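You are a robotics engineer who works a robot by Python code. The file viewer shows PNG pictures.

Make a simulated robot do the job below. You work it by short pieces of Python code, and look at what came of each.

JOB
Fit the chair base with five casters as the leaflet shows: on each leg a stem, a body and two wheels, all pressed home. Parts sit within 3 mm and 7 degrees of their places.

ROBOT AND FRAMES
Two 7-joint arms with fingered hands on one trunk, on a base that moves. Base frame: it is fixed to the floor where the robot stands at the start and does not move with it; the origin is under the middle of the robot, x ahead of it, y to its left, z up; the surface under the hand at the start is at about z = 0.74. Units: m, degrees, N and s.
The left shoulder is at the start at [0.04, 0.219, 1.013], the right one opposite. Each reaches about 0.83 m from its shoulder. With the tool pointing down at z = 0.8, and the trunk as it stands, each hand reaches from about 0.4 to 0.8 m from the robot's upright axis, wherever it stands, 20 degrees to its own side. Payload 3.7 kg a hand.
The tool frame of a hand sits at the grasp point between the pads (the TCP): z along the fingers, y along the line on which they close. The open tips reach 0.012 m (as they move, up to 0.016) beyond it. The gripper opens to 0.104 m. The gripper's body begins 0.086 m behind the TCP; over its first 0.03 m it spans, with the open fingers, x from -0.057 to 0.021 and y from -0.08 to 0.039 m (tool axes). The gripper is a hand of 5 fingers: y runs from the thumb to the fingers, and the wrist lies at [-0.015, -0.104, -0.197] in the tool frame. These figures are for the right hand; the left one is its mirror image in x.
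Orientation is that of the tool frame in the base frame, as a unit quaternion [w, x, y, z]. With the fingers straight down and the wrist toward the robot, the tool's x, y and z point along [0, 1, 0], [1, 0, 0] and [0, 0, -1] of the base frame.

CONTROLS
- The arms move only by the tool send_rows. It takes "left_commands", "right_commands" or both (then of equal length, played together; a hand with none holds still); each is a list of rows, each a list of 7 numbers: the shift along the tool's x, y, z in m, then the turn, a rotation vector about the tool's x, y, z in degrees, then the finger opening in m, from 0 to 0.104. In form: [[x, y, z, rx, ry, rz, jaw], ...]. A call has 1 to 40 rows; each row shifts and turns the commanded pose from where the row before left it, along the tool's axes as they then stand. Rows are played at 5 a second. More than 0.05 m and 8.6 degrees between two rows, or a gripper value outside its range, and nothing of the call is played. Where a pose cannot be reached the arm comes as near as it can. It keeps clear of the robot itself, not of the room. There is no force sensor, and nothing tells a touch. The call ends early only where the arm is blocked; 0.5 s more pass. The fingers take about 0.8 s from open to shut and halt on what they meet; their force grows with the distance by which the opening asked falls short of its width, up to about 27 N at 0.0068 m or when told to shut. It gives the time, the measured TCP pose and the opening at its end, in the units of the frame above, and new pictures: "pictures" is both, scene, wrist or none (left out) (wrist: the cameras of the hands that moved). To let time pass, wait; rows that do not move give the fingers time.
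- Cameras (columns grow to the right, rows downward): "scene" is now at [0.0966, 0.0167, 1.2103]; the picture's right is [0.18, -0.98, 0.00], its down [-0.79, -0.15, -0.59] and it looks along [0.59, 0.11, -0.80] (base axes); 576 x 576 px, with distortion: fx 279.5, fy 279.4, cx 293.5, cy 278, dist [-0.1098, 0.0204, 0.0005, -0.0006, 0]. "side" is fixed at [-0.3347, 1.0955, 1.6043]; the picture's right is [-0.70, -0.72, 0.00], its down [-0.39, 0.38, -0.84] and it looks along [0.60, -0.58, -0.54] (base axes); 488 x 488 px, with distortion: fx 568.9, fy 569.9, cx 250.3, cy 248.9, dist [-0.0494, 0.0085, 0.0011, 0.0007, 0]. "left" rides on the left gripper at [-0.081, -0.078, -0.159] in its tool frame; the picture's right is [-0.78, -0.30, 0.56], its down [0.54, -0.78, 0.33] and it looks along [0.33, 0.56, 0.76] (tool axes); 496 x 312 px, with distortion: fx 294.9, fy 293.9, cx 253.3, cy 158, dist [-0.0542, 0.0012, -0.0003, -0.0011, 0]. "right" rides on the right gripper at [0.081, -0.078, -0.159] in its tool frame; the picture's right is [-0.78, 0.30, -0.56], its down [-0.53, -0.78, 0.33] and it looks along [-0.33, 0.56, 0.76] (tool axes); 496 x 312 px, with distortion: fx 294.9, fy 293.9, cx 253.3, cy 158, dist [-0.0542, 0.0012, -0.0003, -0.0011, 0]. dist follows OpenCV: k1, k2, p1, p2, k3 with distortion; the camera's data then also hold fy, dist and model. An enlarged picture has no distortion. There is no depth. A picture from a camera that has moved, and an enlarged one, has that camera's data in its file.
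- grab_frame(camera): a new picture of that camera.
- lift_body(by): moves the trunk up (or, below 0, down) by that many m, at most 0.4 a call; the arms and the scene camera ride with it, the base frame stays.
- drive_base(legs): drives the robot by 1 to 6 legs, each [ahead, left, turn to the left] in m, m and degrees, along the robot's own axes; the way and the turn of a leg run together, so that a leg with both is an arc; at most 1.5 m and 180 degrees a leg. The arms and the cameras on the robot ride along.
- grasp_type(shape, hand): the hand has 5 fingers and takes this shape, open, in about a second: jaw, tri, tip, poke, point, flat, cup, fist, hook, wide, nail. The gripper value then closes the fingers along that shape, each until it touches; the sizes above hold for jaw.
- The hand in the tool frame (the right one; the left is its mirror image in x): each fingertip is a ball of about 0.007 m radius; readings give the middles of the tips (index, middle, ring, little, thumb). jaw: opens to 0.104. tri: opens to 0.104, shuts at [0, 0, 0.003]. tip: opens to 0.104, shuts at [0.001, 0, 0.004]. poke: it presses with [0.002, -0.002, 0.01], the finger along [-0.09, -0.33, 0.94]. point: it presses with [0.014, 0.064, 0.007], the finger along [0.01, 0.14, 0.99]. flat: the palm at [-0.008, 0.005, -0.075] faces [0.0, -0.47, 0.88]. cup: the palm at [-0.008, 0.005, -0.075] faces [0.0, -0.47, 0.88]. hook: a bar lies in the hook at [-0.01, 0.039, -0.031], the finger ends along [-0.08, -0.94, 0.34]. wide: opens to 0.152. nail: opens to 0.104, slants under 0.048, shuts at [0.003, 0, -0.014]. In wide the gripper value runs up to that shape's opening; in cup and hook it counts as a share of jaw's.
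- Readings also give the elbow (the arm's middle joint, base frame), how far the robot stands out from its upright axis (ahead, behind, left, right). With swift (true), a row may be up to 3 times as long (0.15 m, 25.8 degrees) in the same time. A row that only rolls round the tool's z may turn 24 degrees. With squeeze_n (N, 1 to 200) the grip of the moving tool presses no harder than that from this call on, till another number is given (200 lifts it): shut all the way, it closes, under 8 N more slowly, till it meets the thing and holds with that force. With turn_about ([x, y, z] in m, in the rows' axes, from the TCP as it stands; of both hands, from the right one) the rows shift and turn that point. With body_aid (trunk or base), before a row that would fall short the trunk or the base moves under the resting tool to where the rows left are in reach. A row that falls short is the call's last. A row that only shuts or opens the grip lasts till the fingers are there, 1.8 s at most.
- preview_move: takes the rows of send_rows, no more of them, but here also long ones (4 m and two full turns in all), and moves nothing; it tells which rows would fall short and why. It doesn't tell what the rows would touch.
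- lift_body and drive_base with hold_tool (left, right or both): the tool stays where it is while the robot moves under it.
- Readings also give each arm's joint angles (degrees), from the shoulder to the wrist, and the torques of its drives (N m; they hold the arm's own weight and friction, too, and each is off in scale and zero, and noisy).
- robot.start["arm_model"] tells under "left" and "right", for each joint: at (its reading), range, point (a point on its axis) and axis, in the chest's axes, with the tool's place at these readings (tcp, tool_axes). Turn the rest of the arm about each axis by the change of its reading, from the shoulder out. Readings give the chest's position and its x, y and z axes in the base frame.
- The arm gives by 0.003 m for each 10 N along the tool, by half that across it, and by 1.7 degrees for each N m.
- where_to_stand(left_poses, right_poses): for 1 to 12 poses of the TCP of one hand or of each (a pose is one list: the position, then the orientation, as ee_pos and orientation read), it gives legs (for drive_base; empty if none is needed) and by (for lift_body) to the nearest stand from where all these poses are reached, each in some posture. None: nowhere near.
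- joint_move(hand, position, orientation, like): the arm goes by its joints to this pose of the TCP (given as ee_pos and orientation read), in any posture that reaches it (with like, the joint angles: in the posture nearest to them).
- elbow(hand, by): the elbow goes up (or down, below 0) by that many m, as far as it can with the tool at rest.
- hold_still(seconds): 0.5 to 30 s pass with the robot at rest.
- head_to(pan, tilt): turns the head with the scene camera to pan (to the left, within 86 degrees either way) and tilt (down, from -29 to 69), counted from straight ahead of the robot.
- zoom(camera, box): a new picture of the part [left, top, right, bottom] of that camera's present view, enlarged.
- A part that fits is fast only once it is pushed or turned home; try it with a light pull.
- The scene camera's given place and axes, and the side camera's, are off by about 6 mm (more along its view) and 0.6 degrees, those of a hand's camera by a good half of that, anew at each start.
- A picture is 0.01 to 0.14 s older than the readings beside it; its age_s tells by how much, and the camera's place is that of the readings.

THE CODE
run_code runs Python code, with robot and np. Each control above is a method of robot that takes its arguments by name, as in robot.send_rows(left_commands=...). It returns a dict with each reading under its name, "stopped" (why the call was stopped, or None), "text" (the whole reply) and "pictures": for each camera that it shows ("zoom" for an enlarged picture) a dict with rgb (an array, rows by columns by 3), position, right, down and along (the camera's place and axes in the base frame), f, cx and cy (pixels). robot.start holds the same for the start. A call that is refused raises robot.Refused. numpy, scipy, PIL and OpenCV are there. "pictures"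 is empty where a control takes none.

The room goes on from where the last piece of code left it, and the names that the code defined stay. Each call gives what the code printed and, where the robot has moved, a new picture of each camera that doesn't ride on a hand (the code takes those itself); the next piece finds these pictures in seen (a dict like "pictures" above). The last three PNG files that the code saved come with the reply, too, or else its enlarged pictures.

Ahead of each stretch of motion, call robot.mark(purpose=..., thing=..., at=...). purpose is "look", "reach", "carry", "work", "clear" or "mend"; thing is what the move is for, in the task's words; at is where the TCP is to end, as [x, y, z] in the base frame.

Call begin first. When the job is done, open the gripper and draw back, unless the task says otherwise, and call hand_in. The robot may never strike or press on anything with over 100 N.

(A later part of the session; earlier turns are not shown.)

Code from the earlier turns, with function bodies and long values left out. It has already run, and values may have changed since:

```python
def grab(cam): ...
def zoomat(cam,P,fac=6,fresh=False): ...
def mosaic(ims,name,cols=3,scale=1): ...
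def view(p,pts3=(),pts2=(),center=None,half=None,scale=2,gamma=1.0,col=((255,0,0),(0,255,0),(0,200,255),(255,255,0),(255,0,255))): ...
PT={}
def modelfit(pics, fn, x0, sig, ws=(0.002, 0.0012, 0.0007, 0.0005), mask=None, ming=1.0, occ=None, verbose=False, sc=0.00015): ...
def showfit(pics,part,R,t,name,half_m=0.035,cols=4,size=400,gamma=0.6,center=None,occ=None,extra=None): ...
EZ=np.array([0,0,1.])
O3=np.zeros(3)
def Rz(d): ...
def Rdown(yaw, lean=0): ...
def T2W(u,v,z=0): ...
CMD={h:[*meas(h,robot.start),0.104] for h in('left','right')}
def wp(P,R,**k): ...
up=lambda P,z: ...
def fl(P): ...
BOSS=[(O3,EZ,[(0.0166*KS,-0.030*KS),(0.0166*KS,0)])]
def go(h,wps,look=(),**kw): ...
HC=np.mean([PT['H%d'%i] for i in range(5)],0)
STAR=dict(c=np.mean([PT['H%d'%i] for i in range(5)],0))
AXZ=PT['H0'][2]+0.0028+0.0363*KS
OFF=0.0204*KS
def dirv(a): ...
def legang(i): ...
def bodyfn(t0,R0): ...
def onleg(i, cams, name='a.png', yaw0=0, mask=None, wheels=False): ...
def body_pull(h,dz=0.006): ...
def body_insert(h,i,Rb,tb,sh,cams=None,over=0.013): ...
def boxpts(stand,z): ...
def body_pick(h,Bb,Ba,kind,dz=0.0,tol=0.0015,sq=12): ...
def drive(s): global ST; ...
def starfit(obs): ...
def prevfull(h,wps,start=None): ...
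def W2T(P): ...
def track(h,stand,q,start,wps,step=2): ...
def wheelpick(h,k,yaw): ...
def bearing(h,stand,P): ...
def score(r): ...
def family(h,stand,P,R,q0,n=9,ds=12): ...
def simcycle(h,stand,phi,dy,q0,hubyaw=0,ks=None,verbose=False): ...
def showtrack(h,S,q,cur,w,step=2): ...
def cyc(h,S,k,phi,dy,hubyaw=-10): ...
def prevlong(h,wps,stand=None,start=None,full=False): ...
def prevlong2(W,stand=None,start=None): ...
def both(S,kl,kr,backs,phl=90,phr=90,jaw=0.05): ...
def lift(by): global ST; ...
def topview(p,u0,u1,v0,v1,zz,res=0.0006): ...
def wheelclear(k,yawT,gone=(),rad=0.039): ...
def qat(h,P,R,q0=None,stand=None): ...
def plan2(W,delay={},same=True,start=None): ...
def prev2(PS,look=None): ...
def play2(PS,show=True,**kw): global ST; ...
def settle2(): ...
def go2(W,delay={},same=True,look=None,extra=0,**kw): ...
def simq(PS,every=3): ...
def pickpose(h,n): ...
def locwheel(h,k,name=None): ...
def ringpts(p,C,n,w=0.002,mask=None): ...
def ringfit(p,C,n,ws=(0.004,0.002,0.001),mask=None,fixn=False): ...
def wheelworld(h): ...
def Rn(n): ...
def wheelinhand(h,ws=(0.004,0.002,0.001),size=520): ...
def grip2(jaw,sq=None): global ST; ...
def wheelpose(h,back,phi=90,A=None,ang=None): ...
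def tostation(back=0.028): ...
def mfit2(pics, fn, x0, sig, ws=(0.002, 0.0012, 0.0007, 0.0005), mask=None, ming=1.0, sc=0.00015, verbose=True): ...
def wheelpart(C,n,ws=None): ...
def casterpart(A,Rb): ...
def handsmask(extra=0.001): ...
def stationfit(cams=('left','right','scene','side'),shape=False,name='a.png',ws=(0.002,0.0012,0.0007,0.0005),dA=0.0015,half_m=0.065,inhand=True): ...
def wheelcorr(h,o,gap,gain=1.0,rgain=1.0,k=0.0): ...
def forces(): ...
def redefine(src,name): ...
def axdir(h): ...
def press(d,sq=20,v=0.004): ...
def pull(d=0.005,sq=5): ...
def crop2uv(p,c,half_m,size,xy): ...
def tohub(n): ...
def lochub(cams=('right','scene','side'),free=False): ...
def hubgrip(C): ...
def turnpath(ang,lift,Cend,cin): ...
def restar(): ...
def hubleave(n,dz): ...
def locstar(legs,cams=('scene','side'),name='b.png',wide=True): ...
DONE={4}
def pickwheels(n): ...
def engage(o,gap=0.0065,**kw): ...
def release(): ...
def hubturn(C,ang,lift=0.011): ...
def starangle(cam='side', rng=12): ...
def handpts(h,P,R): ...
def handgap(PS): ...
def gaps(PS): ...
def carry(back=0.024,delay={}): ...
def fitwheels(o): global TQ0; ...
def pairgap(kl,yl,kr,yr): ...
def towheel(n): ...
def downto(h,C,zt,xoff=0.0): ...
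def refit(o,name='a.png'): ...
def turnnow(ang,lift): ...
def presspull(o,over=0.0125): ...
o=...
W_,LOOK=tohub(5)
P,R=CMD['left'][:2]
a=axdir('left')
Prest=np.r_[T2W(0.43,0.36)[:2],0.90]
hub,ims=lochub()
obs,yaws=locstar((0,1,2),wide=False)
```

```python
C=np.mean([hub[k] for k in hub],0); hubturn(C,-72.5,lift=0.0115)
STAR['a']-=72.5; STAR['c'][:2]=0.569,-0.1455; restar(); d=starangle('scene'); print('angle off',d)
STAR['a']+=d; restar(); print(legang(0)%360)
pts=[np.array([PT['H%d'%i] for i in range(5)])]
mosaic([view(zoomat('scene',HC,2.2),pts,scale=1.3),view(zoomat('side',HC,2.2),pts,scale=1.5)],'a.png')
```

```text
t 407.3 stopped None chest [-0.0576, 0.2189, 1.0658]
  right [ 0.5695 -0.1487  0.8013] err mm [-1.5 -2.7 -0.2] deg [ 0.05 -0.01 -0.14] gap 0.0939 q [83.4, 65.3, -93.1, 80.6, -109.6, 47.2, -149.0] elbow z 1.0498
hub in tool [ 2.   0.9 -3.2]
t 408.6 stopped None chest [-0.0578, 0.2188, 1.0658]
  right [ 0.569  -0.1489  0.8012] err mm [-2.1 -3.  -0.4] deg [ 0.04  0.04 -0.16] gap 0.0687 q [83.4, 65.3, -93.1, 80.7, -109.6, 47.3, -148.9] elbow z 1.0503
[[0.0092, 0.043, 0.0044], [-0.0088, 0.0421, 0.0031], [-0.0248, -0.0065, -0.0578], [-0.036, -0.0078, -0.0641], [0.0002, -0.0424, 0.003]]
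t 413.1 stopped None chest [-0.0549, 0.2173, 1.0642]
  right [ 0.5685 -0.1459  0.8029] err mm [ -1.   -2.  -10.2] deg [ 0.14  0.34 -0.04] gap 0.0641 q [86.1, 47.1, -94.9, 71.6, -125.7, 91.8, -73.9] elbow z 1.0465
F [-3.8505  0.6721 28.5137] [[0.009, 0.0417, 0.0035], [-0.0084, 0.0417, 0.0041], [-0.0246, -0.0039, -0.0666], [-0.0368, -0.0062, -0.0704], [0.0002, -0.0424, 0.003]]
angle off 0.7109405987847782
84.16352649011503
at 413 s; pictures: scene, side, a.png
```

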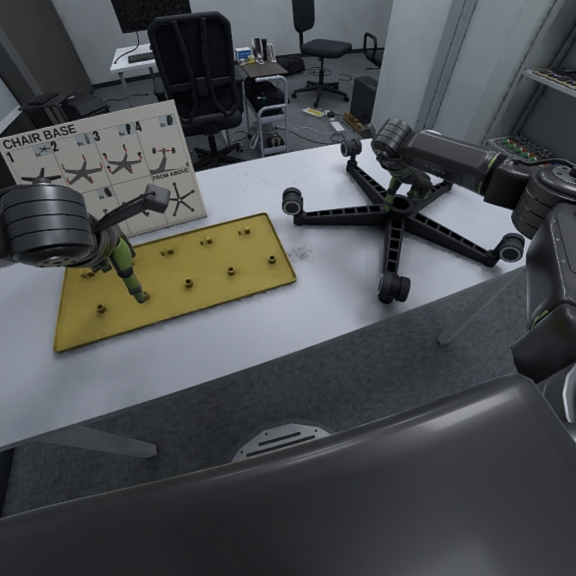

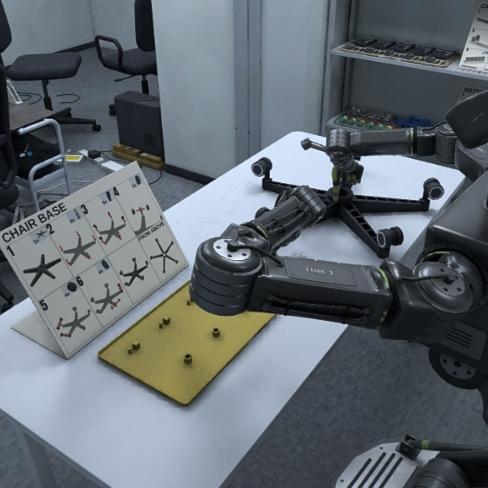

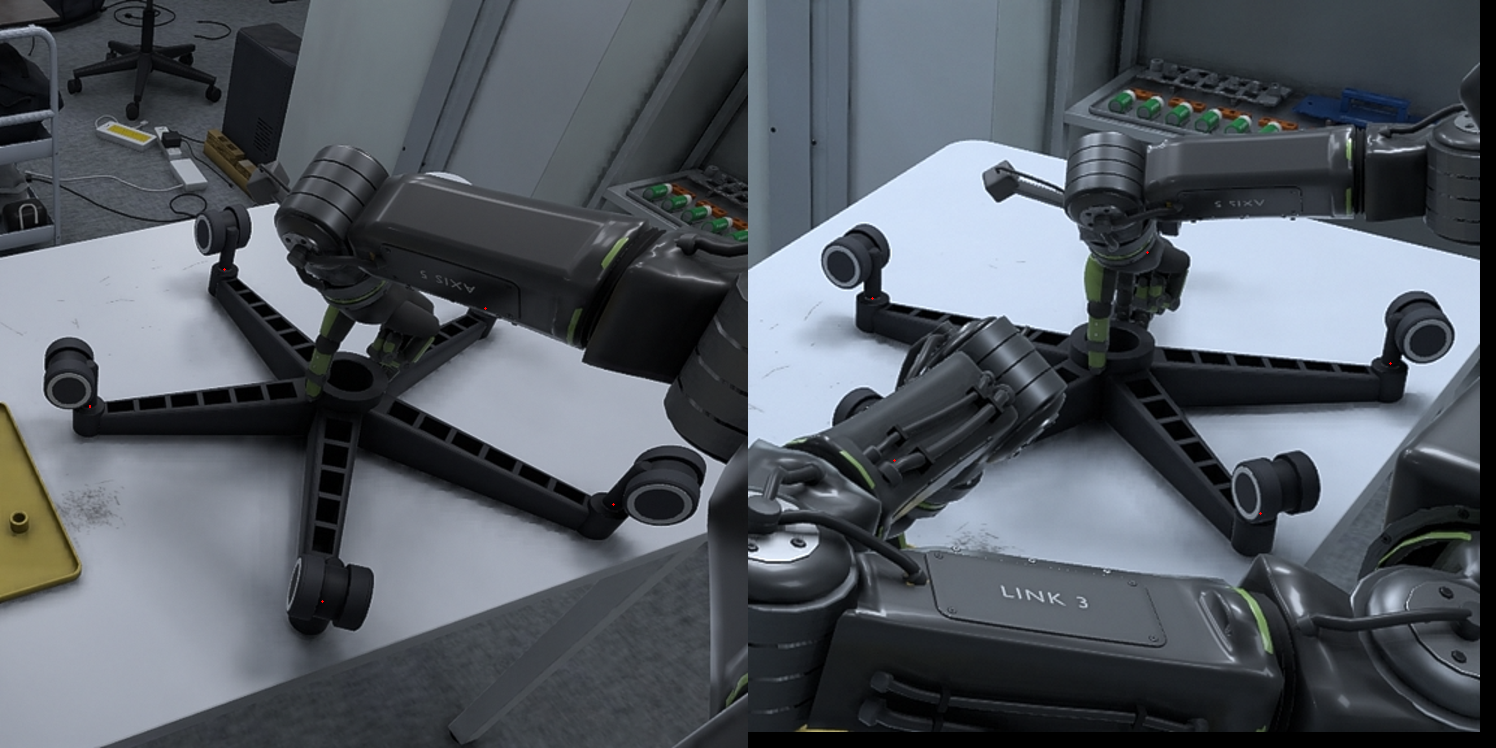

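```python
hubleave(5,0.0115)
P,R,_=CMD['right']; Pk=np.array([0.21,-0.30,0.96])
robot.mark(purpose='clear',thing='chair base',at=fl(Pk))
go('right',[wp(np.r_[P[:2],0.915],R,r=0.06),wp(Pk,Rdown(-60))])
for c in ('scene','side'): grab(c)
def finalfit(i,cams):
    H=PT['H%d'%i]; pics=[zoomat(k,up(H,0.025)+dirv(legang(i))*0.01,6) for k in cams]
    def fn(x):
        Rb=Rz(legang(i)+x[2]); A=np.r_[x[:2],AXZ+x[3]]+Rb@[OFF,0,0]; part=casterpart(A,Rb); part[3]=(np.r_[x[:2],0.7745],EZ,BOSS[0][2])
        return part+wheelpart(A+Rb[:,1]*(0.02561+x[4]),Rb[:,1])+wheelpart(A-Rb[:,1]*(0.02561+x[5]),-Rb[:,1]),np.eye(3),O3
    def m(p,X,I):
        ok=~((I[:,0]==3)&(I[:,1]==0)&(I[:,2]==0)); d=X-H
        return ok&~((I[:,0]==3)&(-d@dirv(legang(i))>0.008)&(X[:,2]<0.7725))
    x,sd,dat=modelfit(pics,fn,[*H[:2],0,0,0.001,0.001],[.003,.003,3,.001,.001,.001],ws=(0.0015,0.001,0.0007,0.0005),mask=m,verbose=True)
    print('leg',i,'off outward %.1f deg, height %.1f mm, wheel gaps %.1f %.1f mm'%(x[2],x[3]*1000,x[4]*1000,x[5]*1000))
    return showfit(pics,*fn(x),None,size=380,half_m=0.055,gamma=0.5)
obs,yaws=locstar((1,2,3,4),name=None); starfit(obs); print(STAR,legang(0)%360)
ims=[]
for i in range(5): ims+=finalfit(i,('scene','side') if i else ('scene',))
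mosaic(ims,'b.png',cols=5)
mosaic([view(zoomat('scene',HC,2.2),[],scale=1.3,gamma=0.8),view(zoomat('side',HC,2.2),[],scale=1.5,gamma=0.8)],'a.png')
```

```text
t 420.0 stopped None chest [-0.059, 0.218, 1.0612]
  right [ 0.208  -0.3003  0.9599] err mm [-2.  -0.3 -0.1] deg [ 0.12 -0.1  -0.18] gap 0.0936 q [94.6, 124.5, -69.1, 133.6, -110.9, 98.8, -110.6] elbow z 1.0567
inl [('scene', 562, 890), ('side', 632, 870)]
leg 1 [ 0.8255 -0.0911] dxy [ 0.5 -0.8] ang 12.9
inl [('scene', 597, 903), ('side', 488, 850)]
leg 2 [ 0.6986 -0.3715] dxy [-1.9  0.4] ang 298.9
inl [('scene', 739, 886), ('side', 606, 859)]
leg 3 [ 0.3932 -0.338 ] dxy [-1.2  2.6] ang 227.0
inl [('scene', 647, 797), ('side', 628, 806)]
leg 4 [ 0.3309 -0.0359] dxy [1.4 3.8] ang 155.5
star fit res mm [0.21 0.24 0.42 0.32] moved [0.3 1.4] turned -0.50
{'c': array([ 0.5693, -0.1441,  0.7745]), 'R': np.float64(0.26184723468530874), 'a': np.float64(-276.33628304578076)} 83.66371695421924
inl [('scene', 723, 815)]
leg 0 off outward -1.7 deg, height 0.8 mm, wheel gaps 1.0 0.8 mm
inl [('scene', 589, 766), ('side', 692, 819)]
leg 1 off outward 0.9 deg, height 0.4 mm, wheel gaps 1.2 0.4 mm
inl [('scene', 712, 854), ('side', 529, 721)]
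leg 2 off outward -0.5 deg, height 0.4 mm, wheel gaps 0.7 1.1 mm
inl [('scene', 761, 861), ('side', 728, 807)]
leg 3 off outward -0.5 deg, height 1.2 mm, wheel gaps 0.8 0.9 mm
inl [('scene', 641, 768), ('side', 654, 749)]
leg 4 off outward -0.1 deg, height 0.0 mm, wheel gaps 0.8 1.0 mm
at 420 s; pictures: scene, side, b.png, a.png
```

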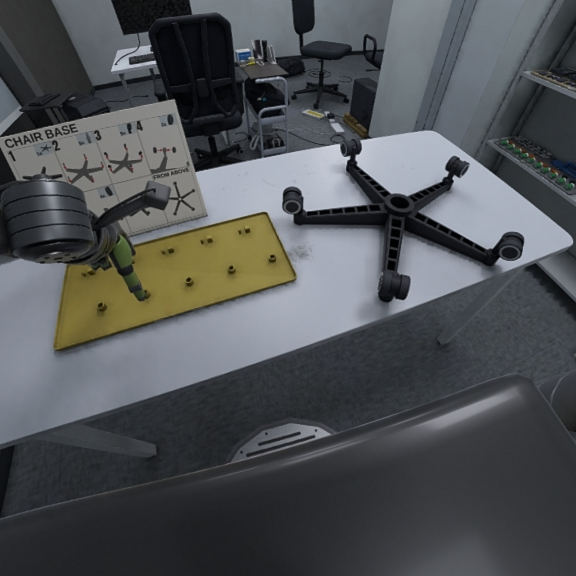

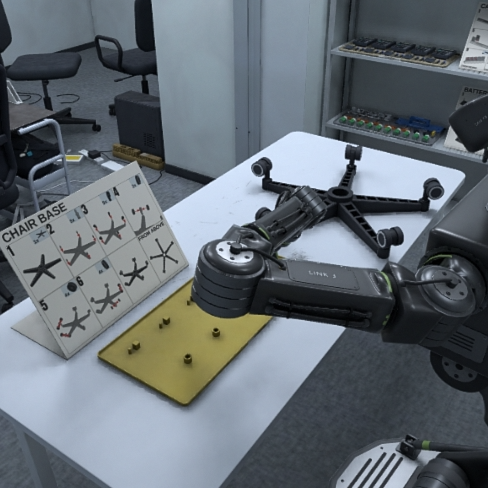

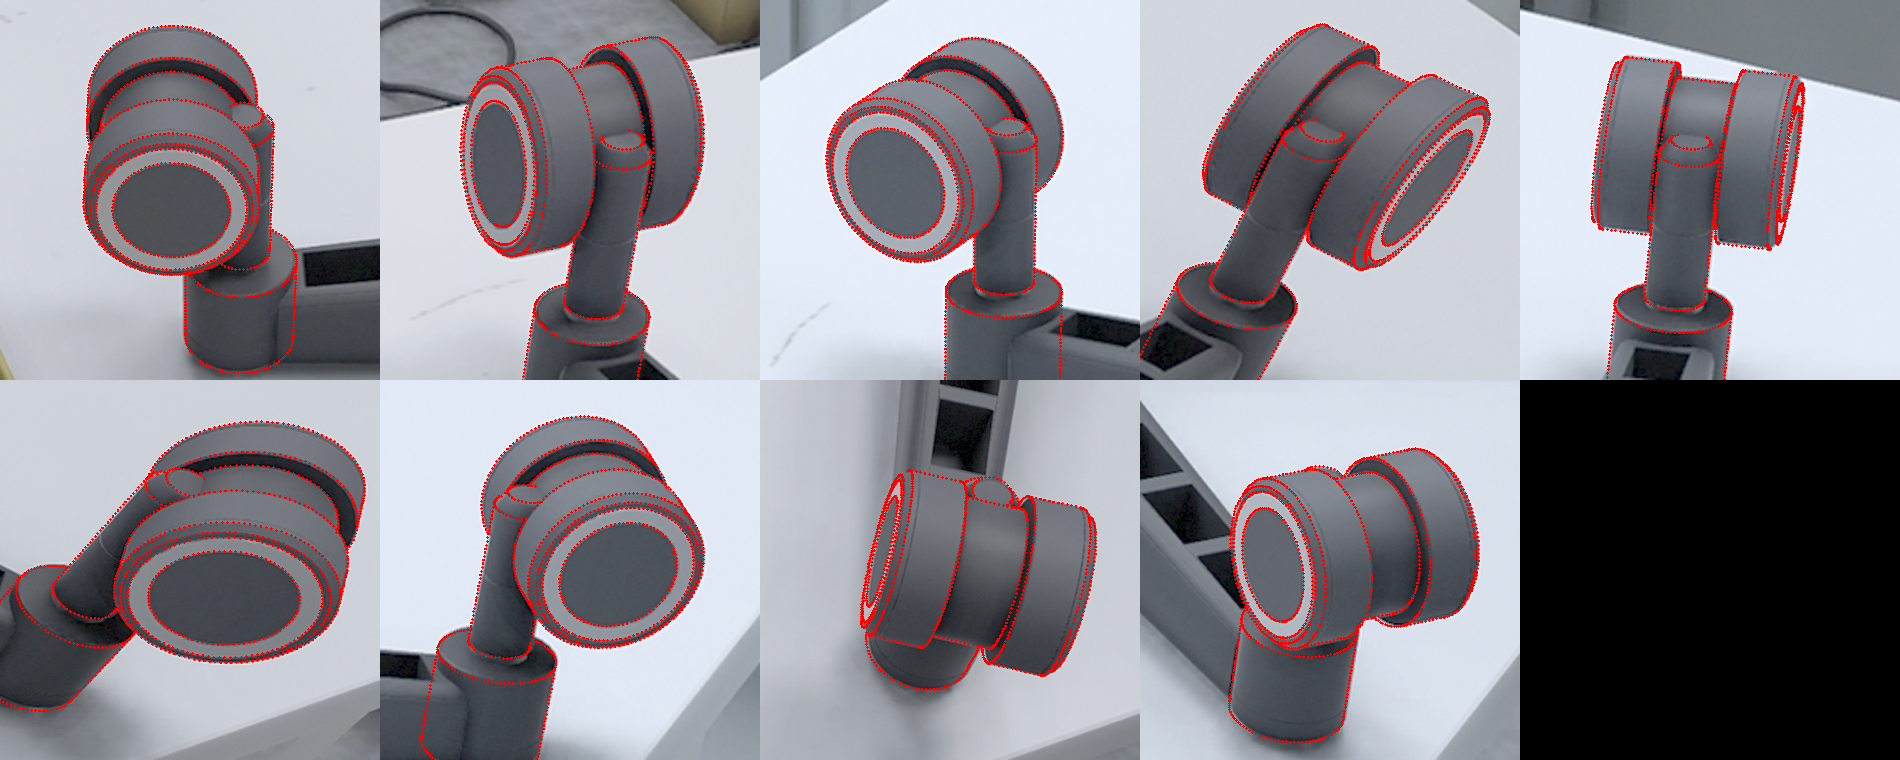

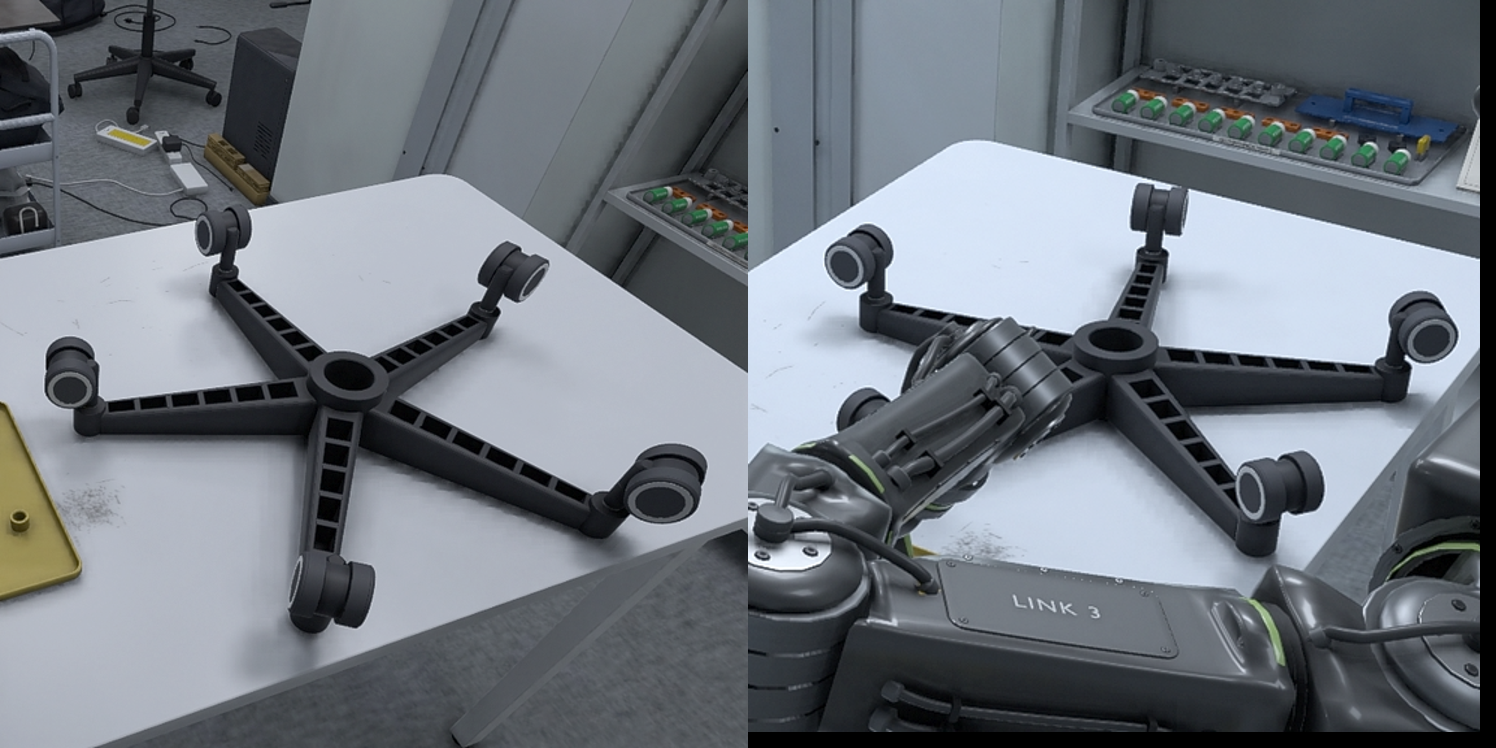

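Request:
hand_in()

```text
Handed in.
```

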